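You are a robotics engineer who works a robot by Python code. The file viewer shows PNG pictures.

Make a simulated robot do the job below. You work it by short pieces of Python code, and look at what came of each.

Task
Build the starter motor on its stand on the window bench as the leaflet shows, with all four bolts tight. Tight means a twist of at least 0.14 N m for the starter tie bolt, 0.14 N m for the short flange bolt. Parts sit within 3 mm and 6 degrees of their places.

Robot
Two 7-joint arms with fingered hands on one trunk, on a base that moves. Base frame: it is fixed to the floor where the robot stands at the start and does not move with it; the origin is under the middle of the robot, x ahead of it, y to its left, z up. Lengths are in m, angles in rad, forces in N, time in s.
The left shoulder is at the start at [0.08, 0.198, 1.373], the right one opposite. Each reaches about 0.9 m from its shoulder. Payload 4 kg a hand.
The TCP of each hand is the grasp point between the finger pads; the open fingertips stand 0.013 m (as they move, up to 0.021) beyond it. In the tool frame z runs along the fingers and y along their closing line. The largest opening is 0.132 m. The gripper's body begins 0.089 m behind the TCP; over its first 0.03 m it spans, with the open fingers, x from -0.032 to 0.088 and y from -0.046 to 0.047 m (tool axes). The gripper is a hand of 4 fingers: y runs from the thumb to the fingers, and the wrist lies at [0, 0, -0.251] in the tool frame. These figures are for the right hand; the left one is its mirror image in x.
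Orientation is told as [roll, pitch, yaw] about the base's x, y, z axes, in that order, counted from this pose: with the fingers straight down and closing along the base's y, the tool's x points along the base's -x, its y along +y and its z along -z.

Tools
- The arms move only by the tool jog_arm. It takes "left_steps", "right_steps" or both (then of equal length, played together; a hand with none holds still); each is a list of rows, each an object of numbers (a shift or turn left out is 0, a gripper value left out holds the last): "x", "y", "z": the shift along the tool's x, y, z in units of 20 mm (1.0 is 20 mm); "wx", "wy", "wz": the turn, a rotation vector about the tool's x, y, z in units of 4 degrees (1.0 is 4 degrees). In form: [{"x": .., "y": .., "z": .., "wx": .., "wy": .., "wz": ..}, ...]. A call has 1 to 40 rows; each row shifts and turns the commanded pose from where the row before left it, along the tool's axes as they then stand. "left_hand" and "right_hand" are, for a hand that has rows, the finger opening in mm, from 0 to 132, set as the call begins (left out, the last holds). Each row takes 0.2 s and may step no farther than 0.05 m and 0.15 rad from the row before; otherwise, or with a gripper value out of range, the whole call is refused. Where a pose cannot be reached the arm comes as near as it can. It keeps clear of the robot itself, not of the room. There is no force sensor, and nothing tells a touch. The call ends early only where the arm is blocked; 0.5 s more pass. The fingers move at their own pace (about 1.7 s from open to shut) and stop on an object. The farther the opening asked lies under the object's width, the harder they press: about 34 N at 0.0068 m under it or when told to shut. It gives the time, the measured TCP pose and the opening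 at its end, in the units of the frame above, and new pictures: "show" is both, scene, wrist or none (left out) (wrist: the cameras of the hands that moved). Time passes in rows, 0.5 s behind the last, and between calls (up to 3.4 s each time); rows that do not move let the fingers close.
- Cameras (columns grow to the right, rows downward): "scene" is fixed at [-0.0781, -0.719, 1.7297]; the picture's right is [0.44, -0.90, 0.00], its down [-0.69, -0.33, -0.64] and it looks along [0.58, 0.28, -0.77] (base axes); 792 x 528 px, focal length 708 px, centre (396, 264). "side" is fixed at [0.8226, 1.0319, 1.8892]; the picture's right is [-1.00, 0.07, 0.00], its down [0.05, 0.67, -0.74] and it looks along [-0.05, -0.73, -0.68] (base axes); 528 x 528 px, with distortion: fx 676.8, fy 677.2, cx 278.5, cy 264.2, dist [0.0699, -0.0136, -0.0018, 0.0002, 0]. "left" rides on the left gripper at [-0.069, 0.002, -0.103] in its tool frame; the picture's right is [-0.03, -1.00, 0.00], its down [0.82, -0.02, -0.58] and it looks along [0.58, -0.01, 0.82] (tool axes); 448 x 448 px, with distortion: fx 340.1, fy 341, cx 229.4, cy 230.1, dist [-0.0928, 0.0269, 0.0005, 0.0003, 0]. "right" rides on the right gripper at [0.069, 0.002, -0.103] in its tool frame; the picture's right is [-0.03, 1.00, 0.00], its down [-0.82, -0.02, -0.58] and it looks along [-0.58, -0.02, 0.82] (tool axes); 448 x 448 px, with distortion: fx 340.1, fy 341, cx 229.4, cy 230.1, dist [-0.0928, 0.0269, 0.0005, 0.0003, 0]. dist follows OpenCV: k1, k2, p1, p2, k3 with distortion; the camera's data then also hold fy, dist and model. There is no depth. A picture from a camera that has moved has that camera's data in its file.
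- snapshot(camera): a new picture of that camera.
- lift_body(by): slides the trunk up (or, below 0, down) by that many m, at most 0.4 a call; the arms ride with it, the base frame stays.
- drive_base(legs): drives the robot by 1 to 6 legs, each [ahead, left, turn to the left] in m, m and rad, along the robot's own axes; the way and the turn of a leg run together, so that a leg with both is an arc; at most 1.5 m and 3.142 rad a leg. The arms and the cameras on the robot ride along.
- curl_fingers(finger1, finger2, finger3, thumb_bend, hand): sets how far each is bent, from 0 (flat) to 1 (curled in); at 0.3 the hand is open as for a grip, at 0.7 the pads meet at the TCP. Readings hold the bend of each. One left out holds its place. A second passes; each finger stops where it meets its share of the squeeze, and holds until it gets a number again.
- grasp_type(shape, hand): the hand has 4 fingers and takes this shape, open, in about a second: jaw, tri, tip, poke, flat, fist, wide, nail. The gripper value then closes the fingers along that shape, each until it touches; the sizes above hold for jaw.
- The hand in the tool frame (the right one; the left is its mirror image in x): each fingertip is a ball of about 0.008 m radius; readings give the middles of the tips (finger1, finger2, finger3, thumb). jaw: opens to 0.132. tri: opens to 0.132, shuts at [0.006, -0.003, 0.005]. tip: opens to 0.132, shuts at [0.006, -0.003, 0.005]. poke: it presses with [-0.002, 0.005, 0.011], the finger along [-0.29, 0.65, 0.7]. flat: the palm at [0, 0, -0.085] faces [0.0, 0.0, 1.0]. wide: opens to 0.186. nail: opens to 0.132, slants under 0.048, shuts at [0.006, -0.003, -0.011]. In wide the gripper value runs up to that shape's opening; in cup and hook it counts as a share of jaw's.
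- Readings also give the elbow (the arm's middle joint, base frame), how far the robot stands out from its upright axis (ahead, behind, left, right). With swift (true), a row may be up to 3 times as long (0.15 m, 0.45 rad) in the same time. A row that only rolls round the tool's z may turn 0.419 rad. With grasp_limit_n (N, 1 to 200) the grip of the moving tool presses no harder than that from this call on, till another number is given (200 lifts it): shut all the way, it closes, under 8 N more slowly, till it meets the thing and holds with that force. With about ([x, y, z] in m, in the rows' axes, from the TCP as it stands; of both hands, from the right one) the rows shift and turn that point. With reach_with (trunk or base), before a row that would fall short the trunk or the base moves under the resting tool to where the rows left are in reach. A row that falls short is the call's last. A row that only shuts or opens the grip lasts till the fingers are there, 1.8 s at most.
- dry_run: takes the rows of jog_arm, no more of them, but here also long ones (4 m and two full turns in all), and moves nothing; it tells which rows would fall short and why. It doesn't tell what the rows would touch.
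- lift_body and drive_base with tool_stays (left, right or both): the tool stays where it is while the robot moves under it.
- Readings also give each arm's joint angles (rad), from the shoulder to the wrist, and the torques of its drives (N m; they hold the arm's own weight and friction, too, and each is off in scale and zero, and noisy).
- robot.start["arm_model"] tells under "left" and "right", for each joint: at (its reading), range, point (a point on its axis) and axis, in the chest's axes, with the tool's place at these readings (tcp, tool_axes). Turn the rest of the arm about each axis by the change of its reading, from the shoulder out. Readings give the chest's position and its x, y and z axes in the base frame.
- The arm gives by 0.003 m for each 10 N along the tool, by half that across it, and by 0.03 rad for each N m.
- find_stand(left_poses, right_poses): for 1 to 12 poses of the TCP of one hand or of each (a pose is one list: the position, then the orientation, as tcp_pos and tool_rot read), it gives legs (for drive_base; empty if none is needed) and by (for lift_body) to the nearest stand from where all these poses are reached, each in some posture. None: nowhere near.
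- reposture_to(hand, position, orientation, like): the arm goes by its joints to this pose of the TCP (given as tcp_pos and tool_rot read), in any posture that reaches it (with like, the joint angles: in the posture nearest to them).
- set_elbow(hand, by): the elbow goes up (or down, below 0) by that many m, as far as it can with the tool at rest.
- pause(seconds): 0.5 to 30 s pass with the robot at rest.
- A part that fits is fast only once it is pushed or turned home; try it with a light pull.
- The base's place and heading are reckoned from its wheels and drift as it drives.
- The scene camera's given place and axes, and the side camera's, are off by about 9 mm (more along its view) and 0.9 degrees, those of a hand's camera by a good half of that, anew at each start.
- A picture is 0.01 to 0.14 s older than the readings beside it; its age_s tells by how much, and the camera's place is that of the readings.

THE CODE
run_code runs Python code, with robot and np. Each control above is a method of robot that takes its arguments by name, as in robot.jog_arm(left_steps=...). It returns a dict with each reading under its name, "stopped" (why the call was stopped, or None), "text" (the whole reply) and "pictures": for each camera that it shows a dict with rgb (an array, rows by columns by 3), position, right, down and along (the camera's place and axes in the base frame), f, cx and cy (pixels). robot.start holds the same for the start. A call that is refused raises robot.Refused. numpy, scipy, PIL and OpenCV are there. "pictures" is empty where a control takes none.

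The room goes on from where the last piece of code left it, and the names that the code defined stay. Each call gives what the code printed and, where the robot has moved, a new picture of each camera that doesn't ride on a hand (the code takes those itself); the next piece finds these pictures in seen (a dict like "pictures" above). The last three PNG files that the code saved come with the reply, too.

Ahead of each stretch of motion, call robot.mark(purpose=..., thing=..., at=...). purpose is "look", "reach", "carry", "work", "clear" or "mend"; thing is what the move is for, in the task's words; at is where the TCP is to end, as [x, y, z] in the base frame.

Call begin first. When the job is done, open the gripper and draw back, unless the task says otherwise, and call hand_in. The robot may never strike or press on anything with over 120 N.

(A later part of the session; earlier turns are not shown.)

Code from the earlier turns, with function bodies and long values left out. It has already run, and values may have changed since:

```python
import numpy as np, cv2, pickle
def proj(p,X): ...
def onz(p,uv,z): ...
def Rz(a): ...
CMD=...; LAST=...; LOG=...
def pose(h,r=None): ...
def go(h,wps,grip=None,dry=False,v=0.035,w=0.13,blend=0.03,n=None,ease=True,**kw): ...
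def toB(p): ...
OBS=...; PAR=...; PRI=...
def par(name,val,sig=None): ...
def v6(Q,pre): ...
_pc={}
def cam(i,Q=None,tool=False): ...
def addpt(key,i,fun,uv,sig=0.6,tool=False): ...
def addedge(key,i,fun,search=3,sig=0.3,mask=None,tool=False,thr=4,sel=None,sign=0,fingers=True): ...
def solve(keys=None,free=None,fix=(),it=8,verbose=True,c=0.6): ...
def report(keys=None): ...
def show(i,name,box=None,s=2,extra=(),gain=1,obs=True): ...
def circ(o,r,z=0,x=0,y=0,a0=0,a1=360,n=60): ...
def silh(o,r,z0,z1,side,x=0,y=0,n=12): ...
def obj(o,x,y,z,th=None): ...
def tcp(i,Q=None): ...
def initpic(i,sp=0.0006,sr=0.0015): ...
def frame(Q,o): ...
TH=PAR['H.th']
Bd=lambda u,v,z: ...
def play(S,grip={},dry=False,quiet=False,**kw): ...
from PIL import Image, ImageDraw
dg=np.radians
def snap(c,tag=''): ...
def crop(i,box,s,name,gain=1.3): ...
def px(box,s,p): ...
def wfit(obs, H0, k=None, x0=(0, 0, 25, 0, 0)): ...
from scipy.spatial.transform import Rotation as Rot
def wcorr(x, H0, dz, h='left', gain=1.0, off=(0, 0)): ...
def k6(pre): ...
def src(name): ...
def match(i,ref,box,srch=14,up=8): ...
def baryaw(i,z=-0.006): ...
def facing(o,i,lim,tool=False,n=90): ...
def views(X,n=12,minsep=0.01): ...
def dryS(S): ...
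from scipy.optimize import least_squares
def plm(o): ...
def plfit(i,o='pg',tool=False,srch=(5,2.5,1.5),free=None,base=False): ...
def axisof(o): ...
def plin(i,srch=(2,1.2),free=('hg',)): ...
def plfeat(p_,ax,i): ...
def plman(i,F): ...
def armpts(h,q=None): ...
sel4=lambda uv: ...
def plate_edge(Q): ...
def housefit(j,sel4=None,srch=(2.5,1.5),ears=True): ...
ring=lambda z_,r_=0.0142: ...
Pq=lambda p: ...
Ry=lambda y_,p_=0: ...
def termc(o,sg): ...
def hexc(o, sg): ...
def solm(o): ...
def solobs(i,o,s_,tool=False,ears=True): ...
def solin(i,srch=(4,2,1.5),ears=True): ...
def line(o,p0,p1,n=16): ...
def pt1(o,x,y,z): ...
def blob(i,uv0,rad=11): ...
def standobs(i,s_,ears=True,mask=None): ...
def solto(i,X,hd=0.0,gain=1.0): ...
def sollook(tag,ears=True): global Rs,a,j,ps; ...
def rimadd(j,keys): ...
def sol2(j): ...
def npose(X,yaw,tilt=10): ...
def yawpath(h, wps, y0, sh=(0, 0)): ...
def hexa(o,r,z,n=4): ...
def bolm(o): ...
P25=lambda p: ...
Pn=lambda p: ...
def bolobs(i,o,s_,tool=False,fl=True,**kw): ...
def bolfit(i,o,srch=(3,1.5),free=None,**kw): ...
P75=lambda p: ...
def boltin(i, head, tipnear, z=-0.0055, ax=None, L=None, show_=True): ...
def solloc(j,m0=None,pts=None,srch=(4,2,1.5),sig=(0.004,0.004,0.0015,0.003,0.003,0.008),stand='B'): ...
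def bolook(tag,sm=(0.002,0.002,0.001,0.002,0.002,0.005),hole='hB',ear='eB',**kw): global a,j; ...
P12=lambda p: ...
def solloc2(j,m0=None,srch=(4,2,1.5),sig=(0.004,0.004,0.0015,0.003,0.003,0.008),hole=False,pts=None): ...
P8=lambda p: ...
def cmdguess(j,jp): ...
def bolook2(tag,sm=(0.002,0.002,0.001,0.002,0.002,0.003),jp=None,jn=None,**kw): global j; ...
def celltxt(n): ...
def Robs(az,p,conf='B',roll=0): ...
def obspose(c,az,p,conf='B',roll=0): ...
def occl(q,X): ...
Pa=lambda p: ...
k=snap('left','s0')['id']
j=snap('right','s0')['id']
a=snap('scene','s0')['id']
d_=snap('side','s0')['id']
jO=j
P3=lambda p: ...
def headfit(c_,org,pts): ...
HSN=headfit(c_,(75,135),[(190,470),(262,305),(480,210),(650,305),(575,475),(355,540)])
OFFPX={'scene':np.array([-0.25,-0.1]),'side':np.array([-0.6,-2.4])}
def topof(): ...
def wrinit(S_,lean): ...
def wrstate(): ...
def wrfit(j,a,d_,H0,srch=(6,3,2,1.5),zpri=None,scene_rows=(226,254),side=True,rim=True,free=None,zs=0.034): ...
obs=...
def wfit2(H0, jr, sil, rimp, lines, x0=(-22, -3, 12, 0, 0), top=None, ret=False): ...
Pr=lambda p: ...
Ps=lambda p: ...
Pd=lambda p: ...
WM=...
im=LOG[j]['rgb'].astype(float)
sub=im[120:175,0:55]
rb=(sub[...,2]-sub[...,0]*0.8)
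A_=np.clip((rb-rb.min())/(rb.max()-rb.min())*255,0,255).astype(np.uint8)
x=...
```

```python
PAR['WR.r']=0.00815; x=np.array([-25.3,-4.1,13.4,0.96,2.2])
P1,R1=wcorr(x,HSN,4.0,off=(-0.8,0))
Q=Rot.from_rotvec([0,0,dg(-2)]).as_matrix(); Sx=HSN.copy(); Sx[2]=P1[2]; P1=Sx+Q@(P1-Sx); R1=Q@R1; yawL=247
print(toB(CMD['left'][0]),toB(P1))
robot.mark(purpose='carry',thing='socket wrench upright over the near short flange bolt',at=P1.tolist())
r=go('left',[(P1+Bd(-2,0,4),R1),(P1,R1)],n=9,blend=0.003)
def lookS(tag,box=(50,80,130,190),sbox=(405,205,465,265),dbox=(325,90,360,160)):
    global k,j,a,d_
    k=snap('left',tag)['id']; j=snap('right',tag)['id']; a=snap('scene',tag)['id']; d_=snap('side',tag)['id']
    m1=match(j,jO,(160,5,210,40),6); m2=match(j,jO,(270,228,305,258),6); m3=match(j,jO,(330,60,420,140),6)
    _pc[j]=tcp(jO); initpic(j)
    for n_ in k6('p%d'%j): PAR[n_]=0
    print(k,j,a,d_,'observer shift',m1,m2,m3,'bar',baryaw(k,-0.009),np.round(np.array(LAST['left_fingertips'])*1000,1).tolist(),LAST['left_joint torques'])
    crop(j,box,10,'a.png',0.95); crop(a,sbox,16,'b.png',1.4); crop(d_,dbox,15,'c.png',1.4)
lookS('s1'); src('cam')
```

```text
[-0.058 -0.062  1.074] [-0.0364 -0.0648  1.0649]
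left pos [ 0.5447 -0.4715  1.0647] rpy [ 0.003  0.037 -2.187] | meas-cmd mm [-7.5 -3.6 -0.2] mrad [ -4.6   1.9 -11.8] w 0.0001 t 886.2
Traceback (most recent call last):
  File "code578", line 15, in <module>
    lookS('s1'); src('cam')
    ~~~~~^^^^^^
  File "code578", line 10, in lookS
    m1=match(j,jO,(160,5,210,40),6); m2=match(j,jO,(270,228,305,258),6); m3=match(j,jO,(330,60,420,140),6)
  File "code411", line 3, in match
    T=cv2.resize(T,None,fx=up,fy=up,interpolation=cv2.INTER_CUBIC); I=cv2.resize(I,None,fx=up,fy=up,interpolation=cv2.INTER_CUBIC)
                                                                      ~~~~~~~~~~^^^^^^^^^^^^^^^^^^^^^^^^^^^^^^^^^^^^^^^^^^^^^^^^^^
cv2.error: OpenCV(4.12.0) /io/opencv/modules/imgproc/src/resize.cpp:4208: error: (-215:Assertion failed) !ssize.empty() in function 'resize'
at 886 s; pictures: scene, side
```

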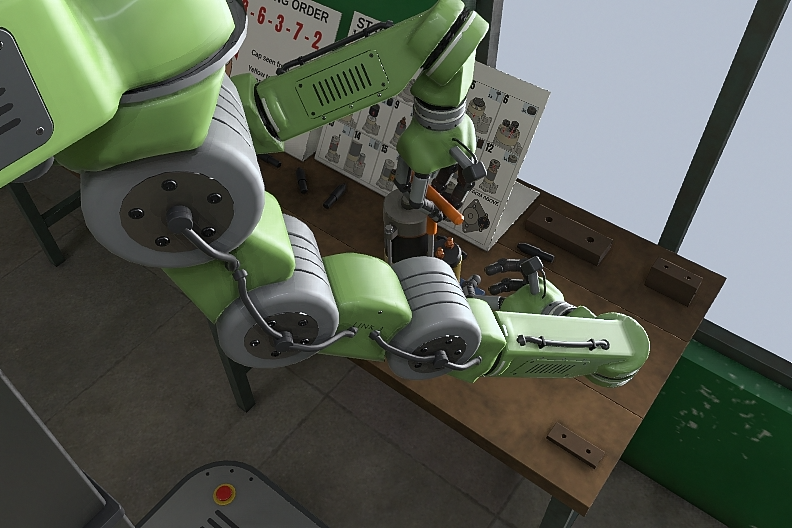

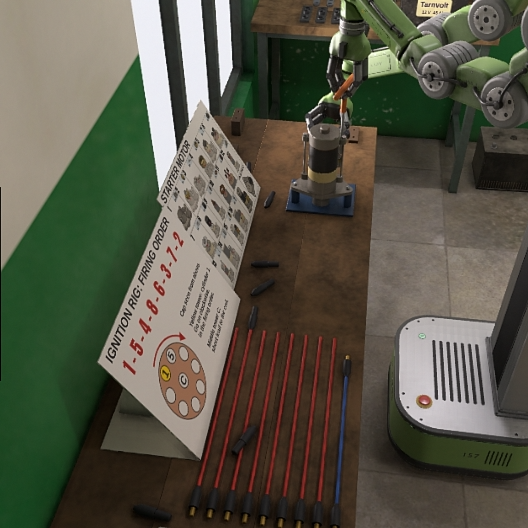

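```python
src('match')
cO=cam(jO)
REG=[('nutA',(165,12,207,38),0.937),('nutB',(108,25,138,50),0.937),('sb',(276,232,298,254),0.77),('pinF',(250,108,278,130),0.832),('tieF',(226,72,246,108),0.86),('leaf',(385,55,435,100),0.80),('boot',(285,385,330,425),0.766),('pinN',(58,146,80,168),0.832),('earF',(229,140,260,168),0.866)]
def regO(j,skip=()):
    _pc[j]=tcp(jO); initpic(j); keys=[]; ms=[]
    for n_,s_ in zip(k6('p%d'%j),(0.002,0.002,0.002,0.002,0.002,0.002)): PAR[n_]=0; PRI[n_]=(0,s_)
    for nm,bx_,z_ in REG:
        if nm in skip: continue
        m=match(j,jO,bx_,6); ms.append((nm,)+tuple(m))
        if m[2]<0.9: continue
        u0=np.array([(bx_[0]+bx_[2])/2,(bx_[1]+bx_[3])/2]); X=onz(cO,u0,z_); addpt(nm,j,(lambda Q,X=X:X[None]),[u0+np.array(m[:2])],sig=0.15); keys.append((nm,j))
    solve(keys,free=['p%d'%j],verbose=False); print(ms); report(keys); print('observer moved',np.round(v6(PAR,'p%d'%j)*1000,2))
def lookS(tag,box=(50,80,130,190),sbox=(405,205,465,265),dbox=(325,90,360,160),skip=()):
    global k,j,a,d_
    k=snap('left',tag)['id']; j=snap('right',tag)['id']; a=snap('scene',tag)['id']; d_=snap('side',tag)['id']; regO(j,skip)
    print(k,j,a,d_,'bar',baryaw(k,-0.009),np.round(np.array(LAST['left_fingertips'])*1000,1).tolist(),LAST['left_joint torques'])
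    crop(j,box,10,'a.png',0.95); crop(a,sbox,16,'b.png',1.4); crop(d_,dbox,15,'c.png',1.4)
lookS('s1',box=(30,60,130,190))
```

```text
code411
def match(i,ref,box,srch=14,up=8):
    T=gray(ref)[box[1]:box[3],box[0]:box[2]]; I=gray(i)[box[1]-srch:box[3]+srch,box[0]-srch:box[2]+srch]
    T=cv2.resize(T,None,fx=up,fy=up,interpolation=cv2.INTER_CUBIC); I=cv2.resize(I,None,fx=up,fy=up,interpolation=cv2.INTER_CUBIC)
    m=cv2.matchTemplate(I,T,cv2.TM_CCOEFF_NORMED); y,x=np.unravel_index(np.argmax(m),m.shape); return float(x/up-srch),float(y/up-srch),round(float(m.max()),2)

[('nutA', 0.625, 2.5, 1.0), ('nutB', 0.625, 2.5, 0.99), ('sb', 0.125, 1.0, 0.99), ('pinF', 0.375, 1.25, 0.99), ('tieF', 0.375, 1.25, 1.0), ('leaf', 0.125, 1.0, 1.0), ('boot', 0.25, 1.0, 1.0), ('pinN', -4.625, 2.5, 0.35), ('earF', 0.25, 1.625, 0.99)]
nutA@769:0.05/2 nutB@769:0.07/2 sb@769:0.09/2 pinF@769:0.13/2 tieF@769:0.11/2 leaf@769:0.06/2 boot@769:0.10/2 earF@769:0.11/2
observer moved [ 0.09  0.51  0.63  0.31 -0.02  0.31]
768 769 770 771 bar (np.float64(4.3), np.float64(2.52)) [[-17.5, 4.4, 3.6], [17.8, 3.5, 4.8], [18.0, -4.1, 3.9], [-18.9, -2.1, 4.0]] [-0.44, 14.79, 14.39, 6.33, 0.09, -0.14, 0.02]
at 886 s; pictures: a.png, b.png, c.png
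```

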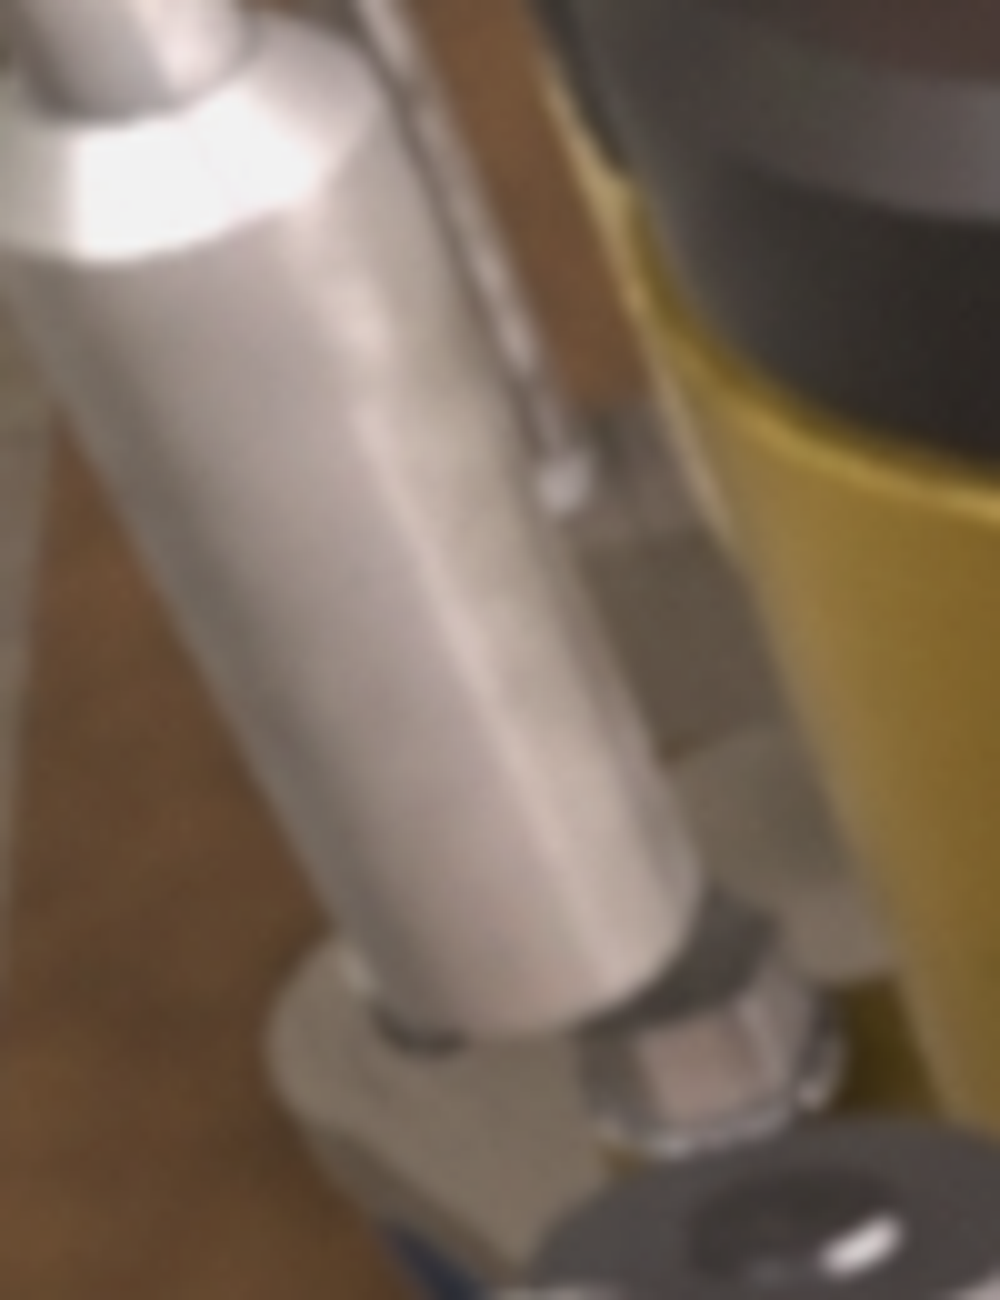

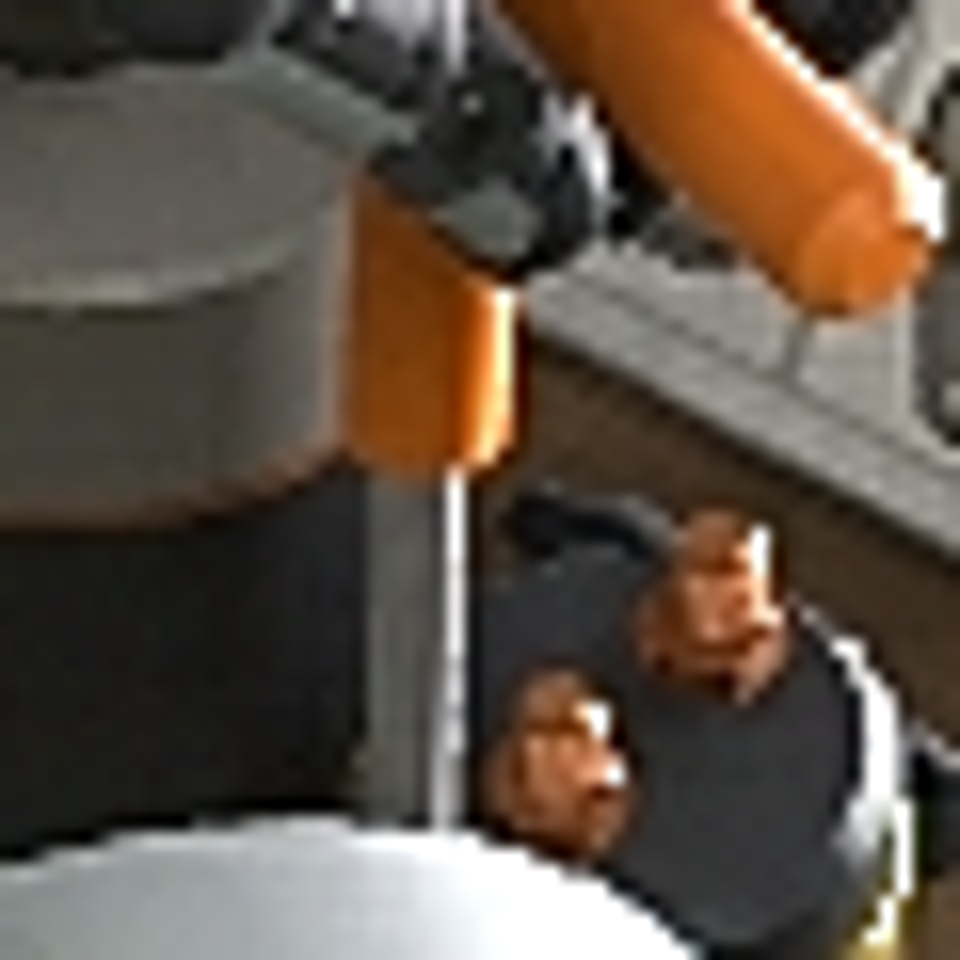

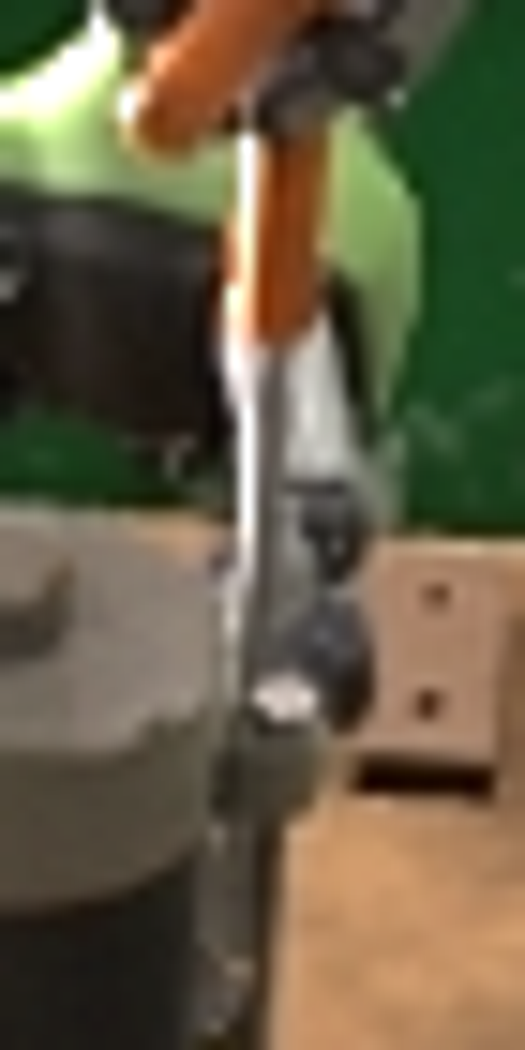

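```python
Pr=lambda p:px((30,60),10,p); Pd=lambda p:px((325,90),15,p)
x=wfit2(HSN,j,[(1,Pr((470,290))),(1,Pr((620,675))),(1,Pr((685,840))),(-1,Pr((55,405))),(-1,Pr((190,650))),(-1,Pr((333,912)))],[Pr((480,1036)),Pr((560,1026)),Pr((630,993)),Pr((682,935))],
 [(a,0.124,Ps((428,425)),True,1),(a,0.08,Ps((412,780)),False,1),(a,0.15,Ps((434,290)),False,1),(d_,0.124,Pd((273,325)),True,0.5),(d_,0.15,Pd((284,180)),False,0.5)],x0=(-5,0,4,0,0),top=(pose('left')[0]+Bd(4.7,0,11),(2,2,1)))
WM+=[circ('wr','WR.r',0.037,n=40)]
show(j,'a.png',(20,40,130,190),9,gain=0.95,extra=WM+[HSN[None]],obs=False); show(a,'b.png',(405,205,465,265),16,gain=1.4,extra=WM,obs=False)
```

```text
socket rel head [-5.16  1.11  3.85] lean [ 1.38 -1.11] sd [0.17 0.56 0.47 0.19 0.3 ] 
res [-0.1  1.4  2.   0.1 -1.3 -2.1  0.3 -0.4 -0.6  0.7 -0.1  0.4  3.1 -1.3  0.4 -0.1  0.8  0.3 -0.4 -0.2] 
top-reading [ 5.2 -0.8 10.8] top-cmd [-1.3 -5.9 10.5]
at 886 s; pictures: a.png, b.png
```

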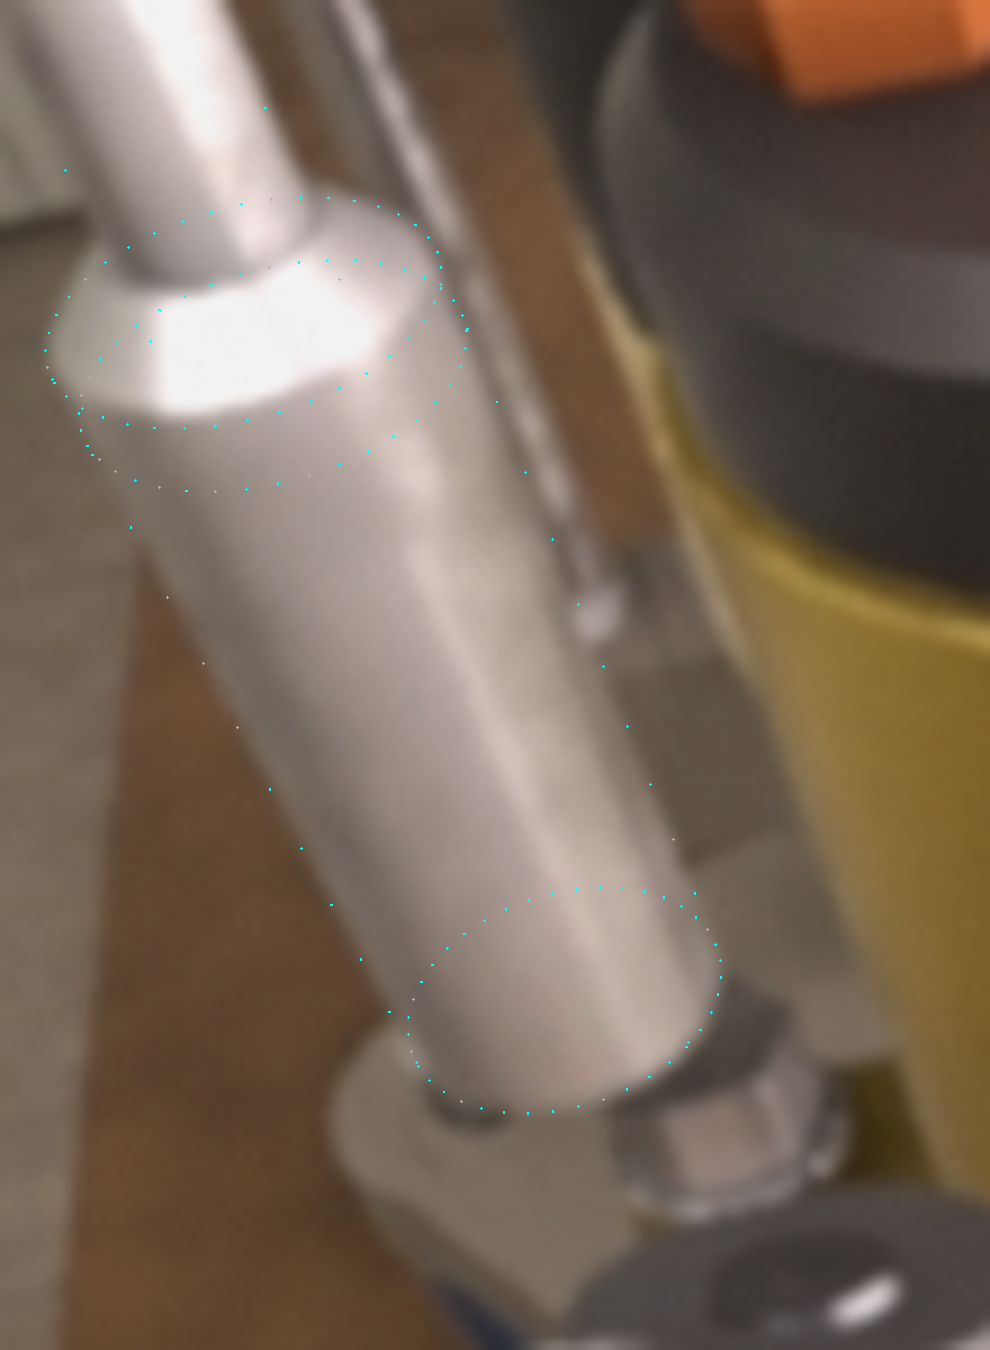

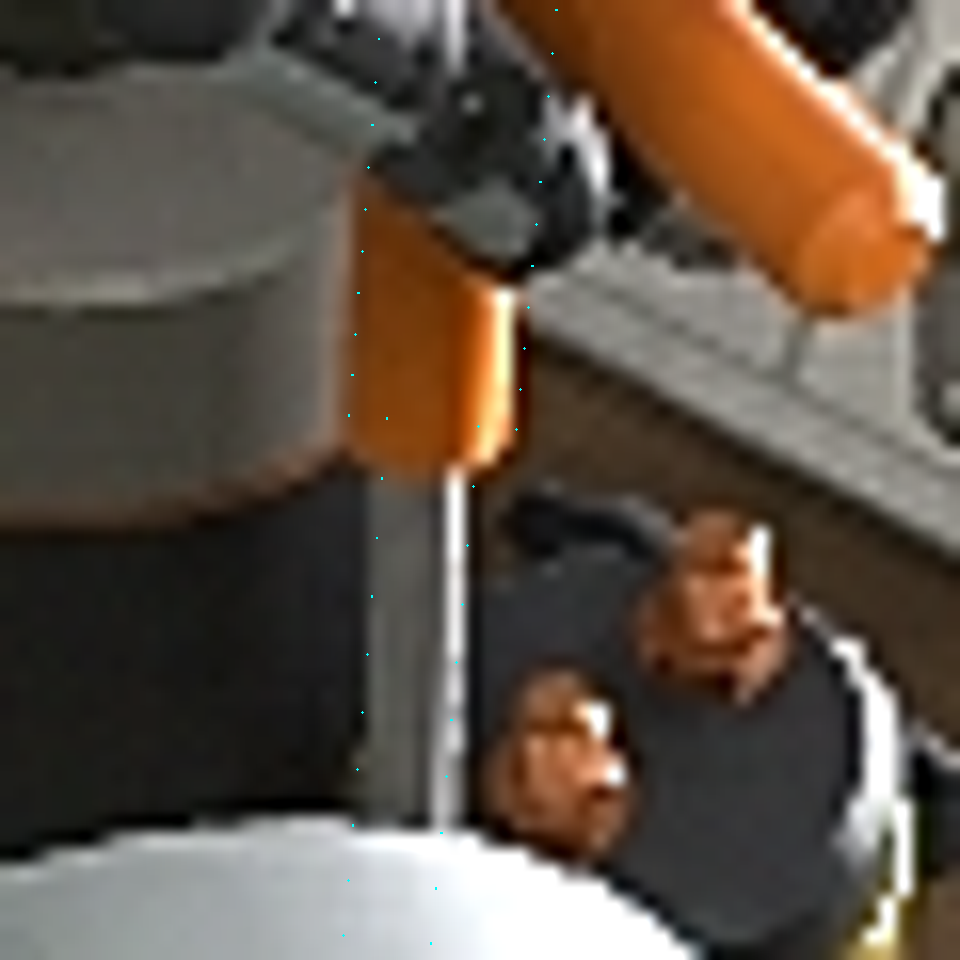

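```python
P0,R1=CMD['left']; j1,a1=j,a; x1=x.copy()
play({'left':[(P0+Bd(1.2,-0.1,-0.2),R1),(P0+Bd(3.0,-0.3,-0.8),R1),(P0+Bd(4.4,-0.4,-1.6),R1),(P0+Bd(4.8,-0.4,-2.2),R1)]})
lookS('s2',box=(30,60,130,190),skip=('pinN',))
def target(H0,dz=0):
    sv={k_:PAR[k_] for k_ in PAR if k_.startswith('wr.')}; wrinit(H0+[0,0,dz/1000],(0,0)); P_=circ('wr','WR.r',0,n=40)(PAR); PAR.update(sv); return P_
show(j,'a.png',(30,60,130,190),10,gain=0.95,extra=[target(HSN,2)],obs=False)
print('socket',match(j,j1,(68,125,98,160),14),'top',match(j,j1,(32,62,70,92),14),'scene',match(a,a1,(425,224,440,238),6))
```

```text
left pos [ 0.5477 -0.4718  1.063 ] rpy [ 0.003  0.037 -2.187] | meas-cmd mm [-9.1 -2.5  0.3] mrad [ -4.6   1.9 -11.8] w 0.0001 t 887.5
[('nutA', 1.375, 1.625, 1.0), ('nutB', 1.25, 1.625, 0.99), ('sb', 0.75, 0.875, 1.0), ('pinF', 1.0, 1.0, 1.0), ('tieF', 0.875, 1.0, 1.0), ('leaf', 0.875, 0.75, 1.0), ('boot', 1.0, 1.25, 1.0), ('earF', 1.0, 1.25, 1.0)]
nutA@773:0.05/2 nutB@773:0.06/2 sb@773:0.14/2 pinF@773:0.14/2 tieF@773:0.03/2 leaf@773:0.06/2 boot@773:0.07/2 earF@773:0.04/2
observer moved [-0.14  0.76  0.26  0.88  0.41  0.75]
772 773 774 775 bar (np.float64(4.4), np.float64(2.44)) [[-17.5, 4.4, 3.6], [17.8, 3.5, 4.8], [18.0, -4.1, 3.9], [-18.9, -2.1, 4.0]] [-0.73, 14.23, 14.67, 6.34, -0.06, 0.03, -0.09]
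socket (11.25, 4.625, 0.94) top (14.0, 4.125, 0.91) scene (2.125, -0.125, 0.91)
at 887 s; pictures: scene, side, b.png, c.png, a.png
```

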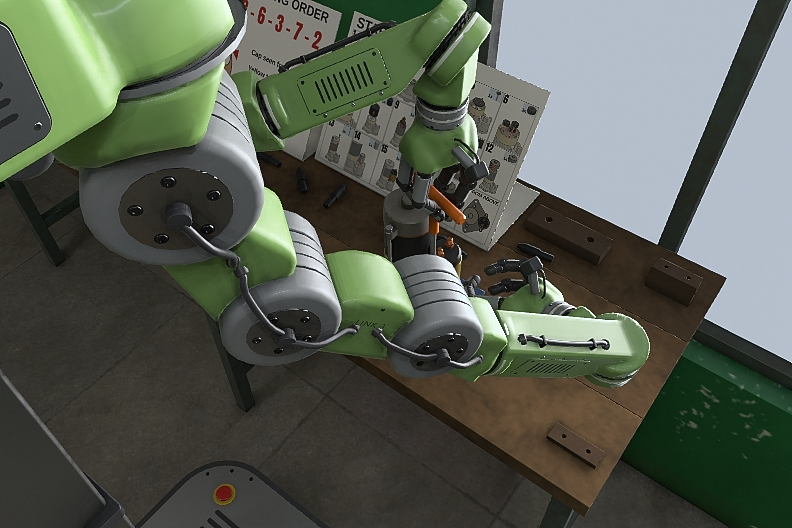

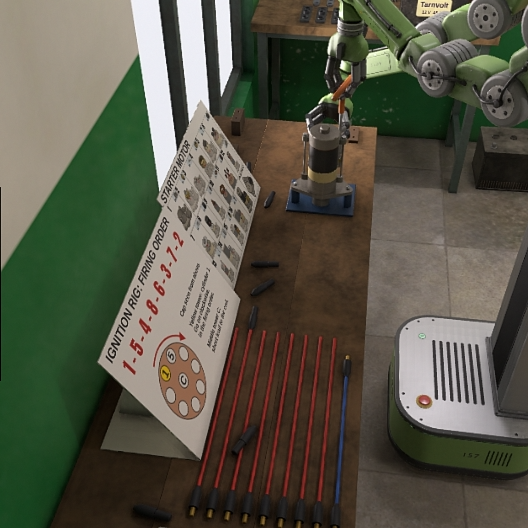

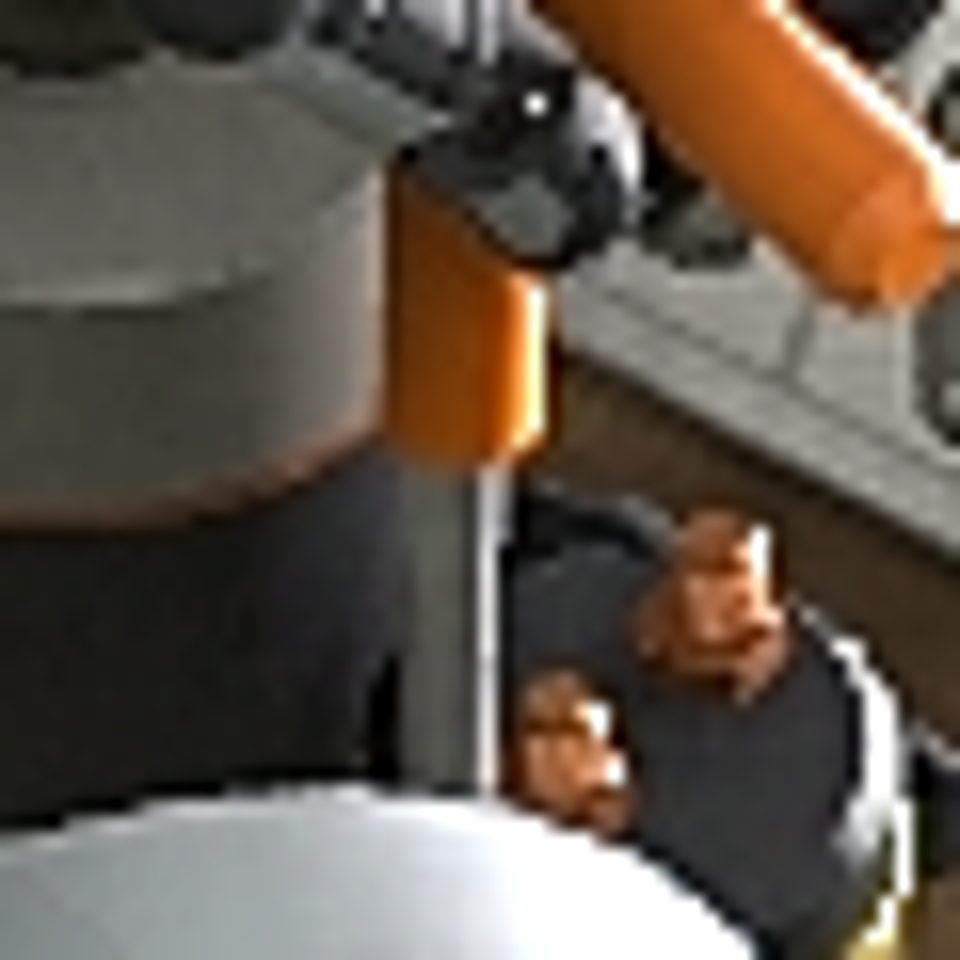

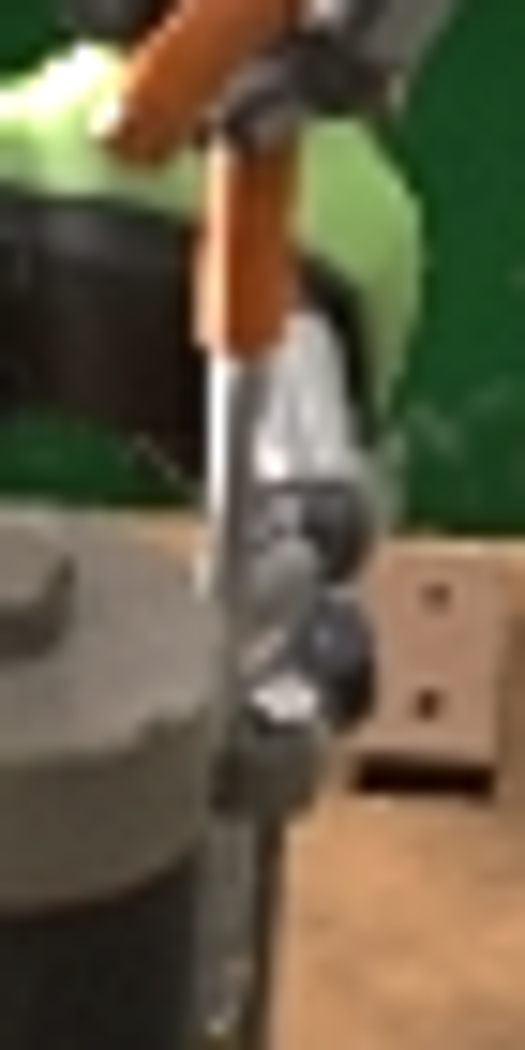

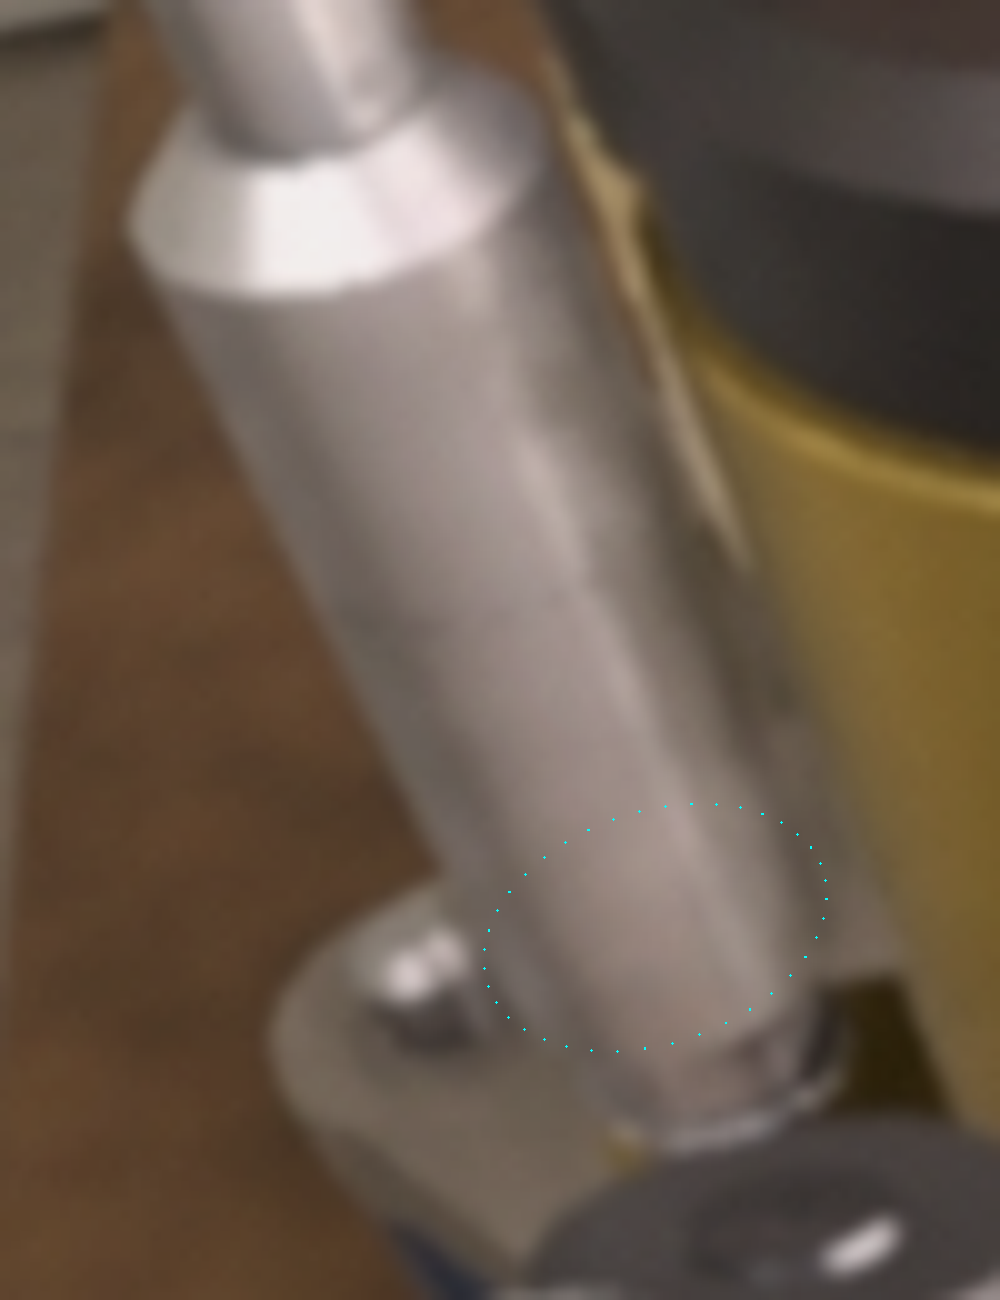

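```python
def wfit3(H0,jr,sil,rims,lines,x0=(0,0,2,0,0),top=None,sT=0.0406,quiet=False):
    c_=cam(jr); cp_=np.array(c_['position']); rS=PAR['WR.r']
    def f_(x):
        S_=H0+Bd(*x[:3]); ax_=Bd(np.tan(dg(x[3])),np.tan(dg(x[4])),1); ax_=ax_/np.linalg.norm(ax_); out=[]
        e1=cp_-S_; e1=e1-ax_*(e1@ax_); dist=np.linalg.norm(e1); e1/=dist; e2=np.cross(ax_,e1)
        def near(P_,p):
            uv=np.array(proj(c_,P_)); i=np.argmin(np.linalg.norm(uv[:-1]-p,axis=1)); t=uv[i+1]-uv[i]; t/=np.linalg.norm(t); e=p-uv[i]; return e[0]*t[1]-e[1]*t[0]
        for sd,p in sil:
            al=sd*np.arccos(rS/dist); out.append(near(S_+rS*(np.cos(al)*e1+np.sin(al)*e2)+np.linspace(-0.005,0.05,60)[:,None]*ax_,np.array(p))/0.3)
        al=np.linspace(-1.9,1.9,120)[:,None]
        for s,p,sg in rims: out.append(near(S_+(sT if s else 0)*ax_+rS*(np.cos(al)*e1+np.sin(al)*e2),np.array(p))/sg)
        for i_,s,p,uy,w_ in lines:
            cc=cam(i_); of=OFFPX.get(LOG[i_]['cam'],0); u0=np.array(proj(cc,S_+s*ax_)).ravel(); e=u0+of-np.array(p)
            t_=np.array(proj(cc,S_+(s+0.01)*ax_)).ravel()-u0; t_/=np.linalg.norm(t_); out.append(w_*(e[0]*t_[1]-e[1]*t_[0])/0.3)
            if uy: out.append(w_*(e@t_)/0.7)
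        if top is not None: out+=list(Rz(-TH)@(S_+0.19*ax_-top[0])*1000/np.array(top[1]))
        return out
    r_=least_squares(f_,list(x0)); J_=r_.jac; sd_=np.sqrt(np.diag(np.linalg.inv(J_.T@J_))); x=r_.x; wrinit(H0+Bd(*x[:3]),x[3:5])
    print('socket rel head',np.round(x[:3],2),'lean',np.round(x[3:],2),'sd',np.round(sd_,2),'chi2',round(2*r_.cost,1))
    if not quiet: print('res',np.round(r_.fun,1),'\ntop-reading',np.round(Rz(-TH)@(topof()-pose('left')[0])*1000,1),'top-cmd',np.round(Rz(-TH)@(topof()-CMD['left'][0])*1000,1))
    return x
def fit1(**kw): return wfit3(HSN,j1,[(1,Pr((470,290))),(1,Pr((620,675))),(1,Pr((685,840))),(-1,Pr((55,405))),(-1,Pr((190,650))),(-1,Pr((333,912)))],[(0,Pr(p),0.3) for p in ((480,1036),(560,1026),(630,993),(682,935))]+[(1,Pr(p),0.3) for p in ((110,262),(230,232),(330,172),(385,105))],
 [(a1,0.124,Ps((428,425)),True,1),(a1,0.08,Ps((412,780)),False,1),(a1,0.15,Ps((434,290)),False,1),(771,0.124,Pd((273,325)),True,0.5),(771,0.15,Pd((284,180)),False,0.5)],x0=(-5,0,4,0,0),top=(LOG[768]['cmd'][0]+Bd(-1.3,-4,11),(2,2,1)),**kw)
def fit2(**kw): return wfit3(HSN,j,[(1,Pr((552,170))),(-1,Pr((165,300))),(-1,Pr((300,570))),(-1,Pr((440,860)))],[(0,Pr(p),0.7) for p in ((690,1055),(750,1030),(790,1000))]+[(1,Pr(p),0.3) for p in ((135,243),(200,290),(280,298),(380,278),(470,232),(535,165))],
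 [(a,0.124,Ps((464,420)),True,1),(a,0.08,Ps((450,760)),False,1),(a,0.15,Ps((468,290)),False,1),(d_,0.124,Pd((245,340)),True,0.5),(d_,0.15,Pd((255,190)),False,0.5)],top=(CMD['left'][0]+Bd(-1.3,-4,11),(2,2,1)),**kw)
for r_ in (0.00815,0.008,0.0079):
    PAR['WR.r']=r_
    for sT in (0.040,0.0403,0.0406): print(r_,sT); fit1(sT=sT,quiet=True); fit2(sT=sT,quiet=True)
```

```text
0.00815 0.04
socket rel head [-4.85 -0.    4.82] lean [ 1.22 -0.56] sd [0.09 0.22 0.14 0.14 0.15] chi2 33.4
socket rel head [ 0.97 -0.44  2.25] lean [ 0.3  -0.79] sd [0.18 0.41 0.19 0.2  0.22] chi2 83.1
0.00815 0.0403
socket rel head [-4.99  0.48  4.39] lean [ 1.3 -0.8] sd [0.09 0.22 0.14 0.14 0.15] chi2 30.8
socket rel head [ 0.85 -0.07  1.83] lean [ 0.37 -0.96] sd [0.18 0.41 0.19 0.2  0.22] chi2 78.7
0.00815 0.0406
socket rel head [-5.13  0.97  3.96] lean [ 1.37 -1.03] sd [0.09 0.22 0.14 0.14 0.15] chi2 30.0
socket rel head [0.74 0.29 1.41] lean [ 0.45 -1.13] sd [0.18 0.41 0.19 0.2  0.22] chi2 75.7
0.008 0.04
socket rel head [-4.78 -0.26  4.85] lean [ 1.2  -0.48] sd [0.09 0.22 0.14 0.14 0.15] chi2 20.1
socket rel head [ 0.92 -0.86  2.27] lean [ 0.39 -0.58] sd [0.18 0.41 0.19 0.2  0.22] chi2 49.8
0.008 0.0403
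socket rel head [-4.91  0.22  4.41] lean [ 1.28 -0.72] sd [0.09 0.22 0.14 0.14 0.15] chi2 20.7
socket rel head [ 0.8  -0.49  1.85] lean [ 0.47 -0.76] sd [0.18 0.41 0.19 0.2  0.22] chi2 46.8
0.008 0.0406
socket rel head [-5.05  0.71  3.98] lean [ 1.36 -0.95] sd [0.09 0.22 0.14 0.14 0.15] chi2 23.1
socket rel head [ 0.68 -0.12  1.43] lean [ 0.54 -0.93] sd [0.18 0.41 0.19 0.2  0.22] chi2 45.2
0.0079 0.04
socket rel head [-4.73 -0.43  4.86] lean [ 1.19 -0.42] sd [0.09 0.22 0.14 0.14 0.15] chi2 20.5
socket rel head [ 0.88 -1.13  2.29] lean [ 0.46 -0.44] sd [0.18 0.41 0.19 0.2  0.22] chi2 32.8
0.0079 0.0403
socket rel head [-4.87  0.06  4.42] lean [ 1.27 -0.67] sd [0.09 0.22 0.14 0.14 0.15] chi2 23.3
socket rel head [ 0.76 -0.76  1.87] lean [ 0.53 -0.62] sd [0.18 0.41 0.19 0.2  0.22] chi2 30.7
0.0079 0.0406
socket rel head [-5.01  0.54  3.99] lean [ 1.35 -0.9 ] sd [0.09 0.22 0.14 0.14 0.15] chi2 28.0
socket rel head [ 0.65 -0.39  1.45] lean [ 0.61 -0.79] sd [0.18 0.41 0.19 0.2  0.22] chi2 29.9
at 887 s; pictures: none, as the robot has not moved
```

```python
PAR['WR.r']=0.00795; x2=fit2(sT=0.0401); j2,a2_=j,a
P0,R1=CMD['left']; robot.mark(purpose='work',thing='seat the socket on the near short flange bolt',at=(P0+Bd(-0.8,0.7,-8)).tolist())
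play({'left':[(P0+Bd(-0.7,0.6,-0.3),R1),(P0+Bd(-0.8,0.7,-1.2),R1),(P0+Bd(-0.8,0.7,-2.4),R1),(P0+Bd(-0.8,0.7,-3.6),R1),(P0+Bd(-0.8,0.7,-4.2),R1)]})
lookS('s3',box=(30,60,130,190),skip=('pinN',))
def ringat(H0,dz,s):
    sv={k_:PAR[k_] for k_ in PAR if k_.startswith('wr.')}; wrinit(H0+[0,0,dz/1000],(0,0)); P_=circ('wr','WR.r',s,n=50)(PAR); PAR.update(sv); return P_
show(j,'a.png',(30,60,130,190),10,gain=0.95,extra=[ringat(HSN,0,0),ringat(HSN,0,0.0401)],obs=False)
print('top',match(j,j2,(44,68,84,94),10),'scene',match(a,a2_,(427,224,442,238),6))
```

```text
socket rel head [ 0.86 -0.87  2.14] lean [ 0.45 -0.57] sd [0.18 0.41 0.19 0.2  0.22] chi2 39.7
res [ 4.4 -2.1 -1.7  0.6 -0.9 -0.6 -0.2  1.7  0.1 -0.5 -0.3  0.7  0.6  0.4  0.8  2.2 -0.5  0.1  0.4  0.1 -0.9 -0.8  0.1] 
top-reading [ 5.2 -1.4 10.8] top-cmd [-3.2 -5.7 11.1]
left pos [ 0.5485 -0.4711  1.0592] rpy [ 0.005  0.037 -2.187] | meas-cmd mm [-7.6 -2.7  0.7] mrad [ -5.8   0.2 -11.9] w 0.0001 t 888.9
[('nutA', 0.875, 2.5, 1.0), ('nutB', 0.875, 2.5, 0.99), ('sb', 0.25, 0.875, 0.99), ('pinF', 0.5, 1.25, 0.99), ('tieF', 0.375, 1.25, 1.0), ('leaf', 0.125, 1.0, 1.0), ('boot', 0.25, 0.875, 1.0), ('earF', 0.375, 1.625, 0.99)]
nutA@777:0.05/2 nutB@777:0.09/2 sb@777:0.08/2 pinF@777:0.19/2 tieF@777:0.07/2 leaf@777:0.06/2 boot@777:0.06/2 earF@777:0.13/2
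observer moved [ 0.    0.48  0.67  0.17 -0.1   0.31]
776 777 778 779 bar (np.float64(4.5), np.float64(2.44)) [[-17.5, 4.4, 3.6], [17.8, 3.5, 4.8], [18.0, -4.1, 3.9], [-18.9, -2.1, 4.0]] [-0.73, 13.81, 14.2, 5.61, -0.05, 0.04, -0.12]
top (4.375, 9.0, 0.97) scene (-0.125, 0.75, 0.94)
at 889 s; pictures: scene, side, b.png, c.png, a.png
```

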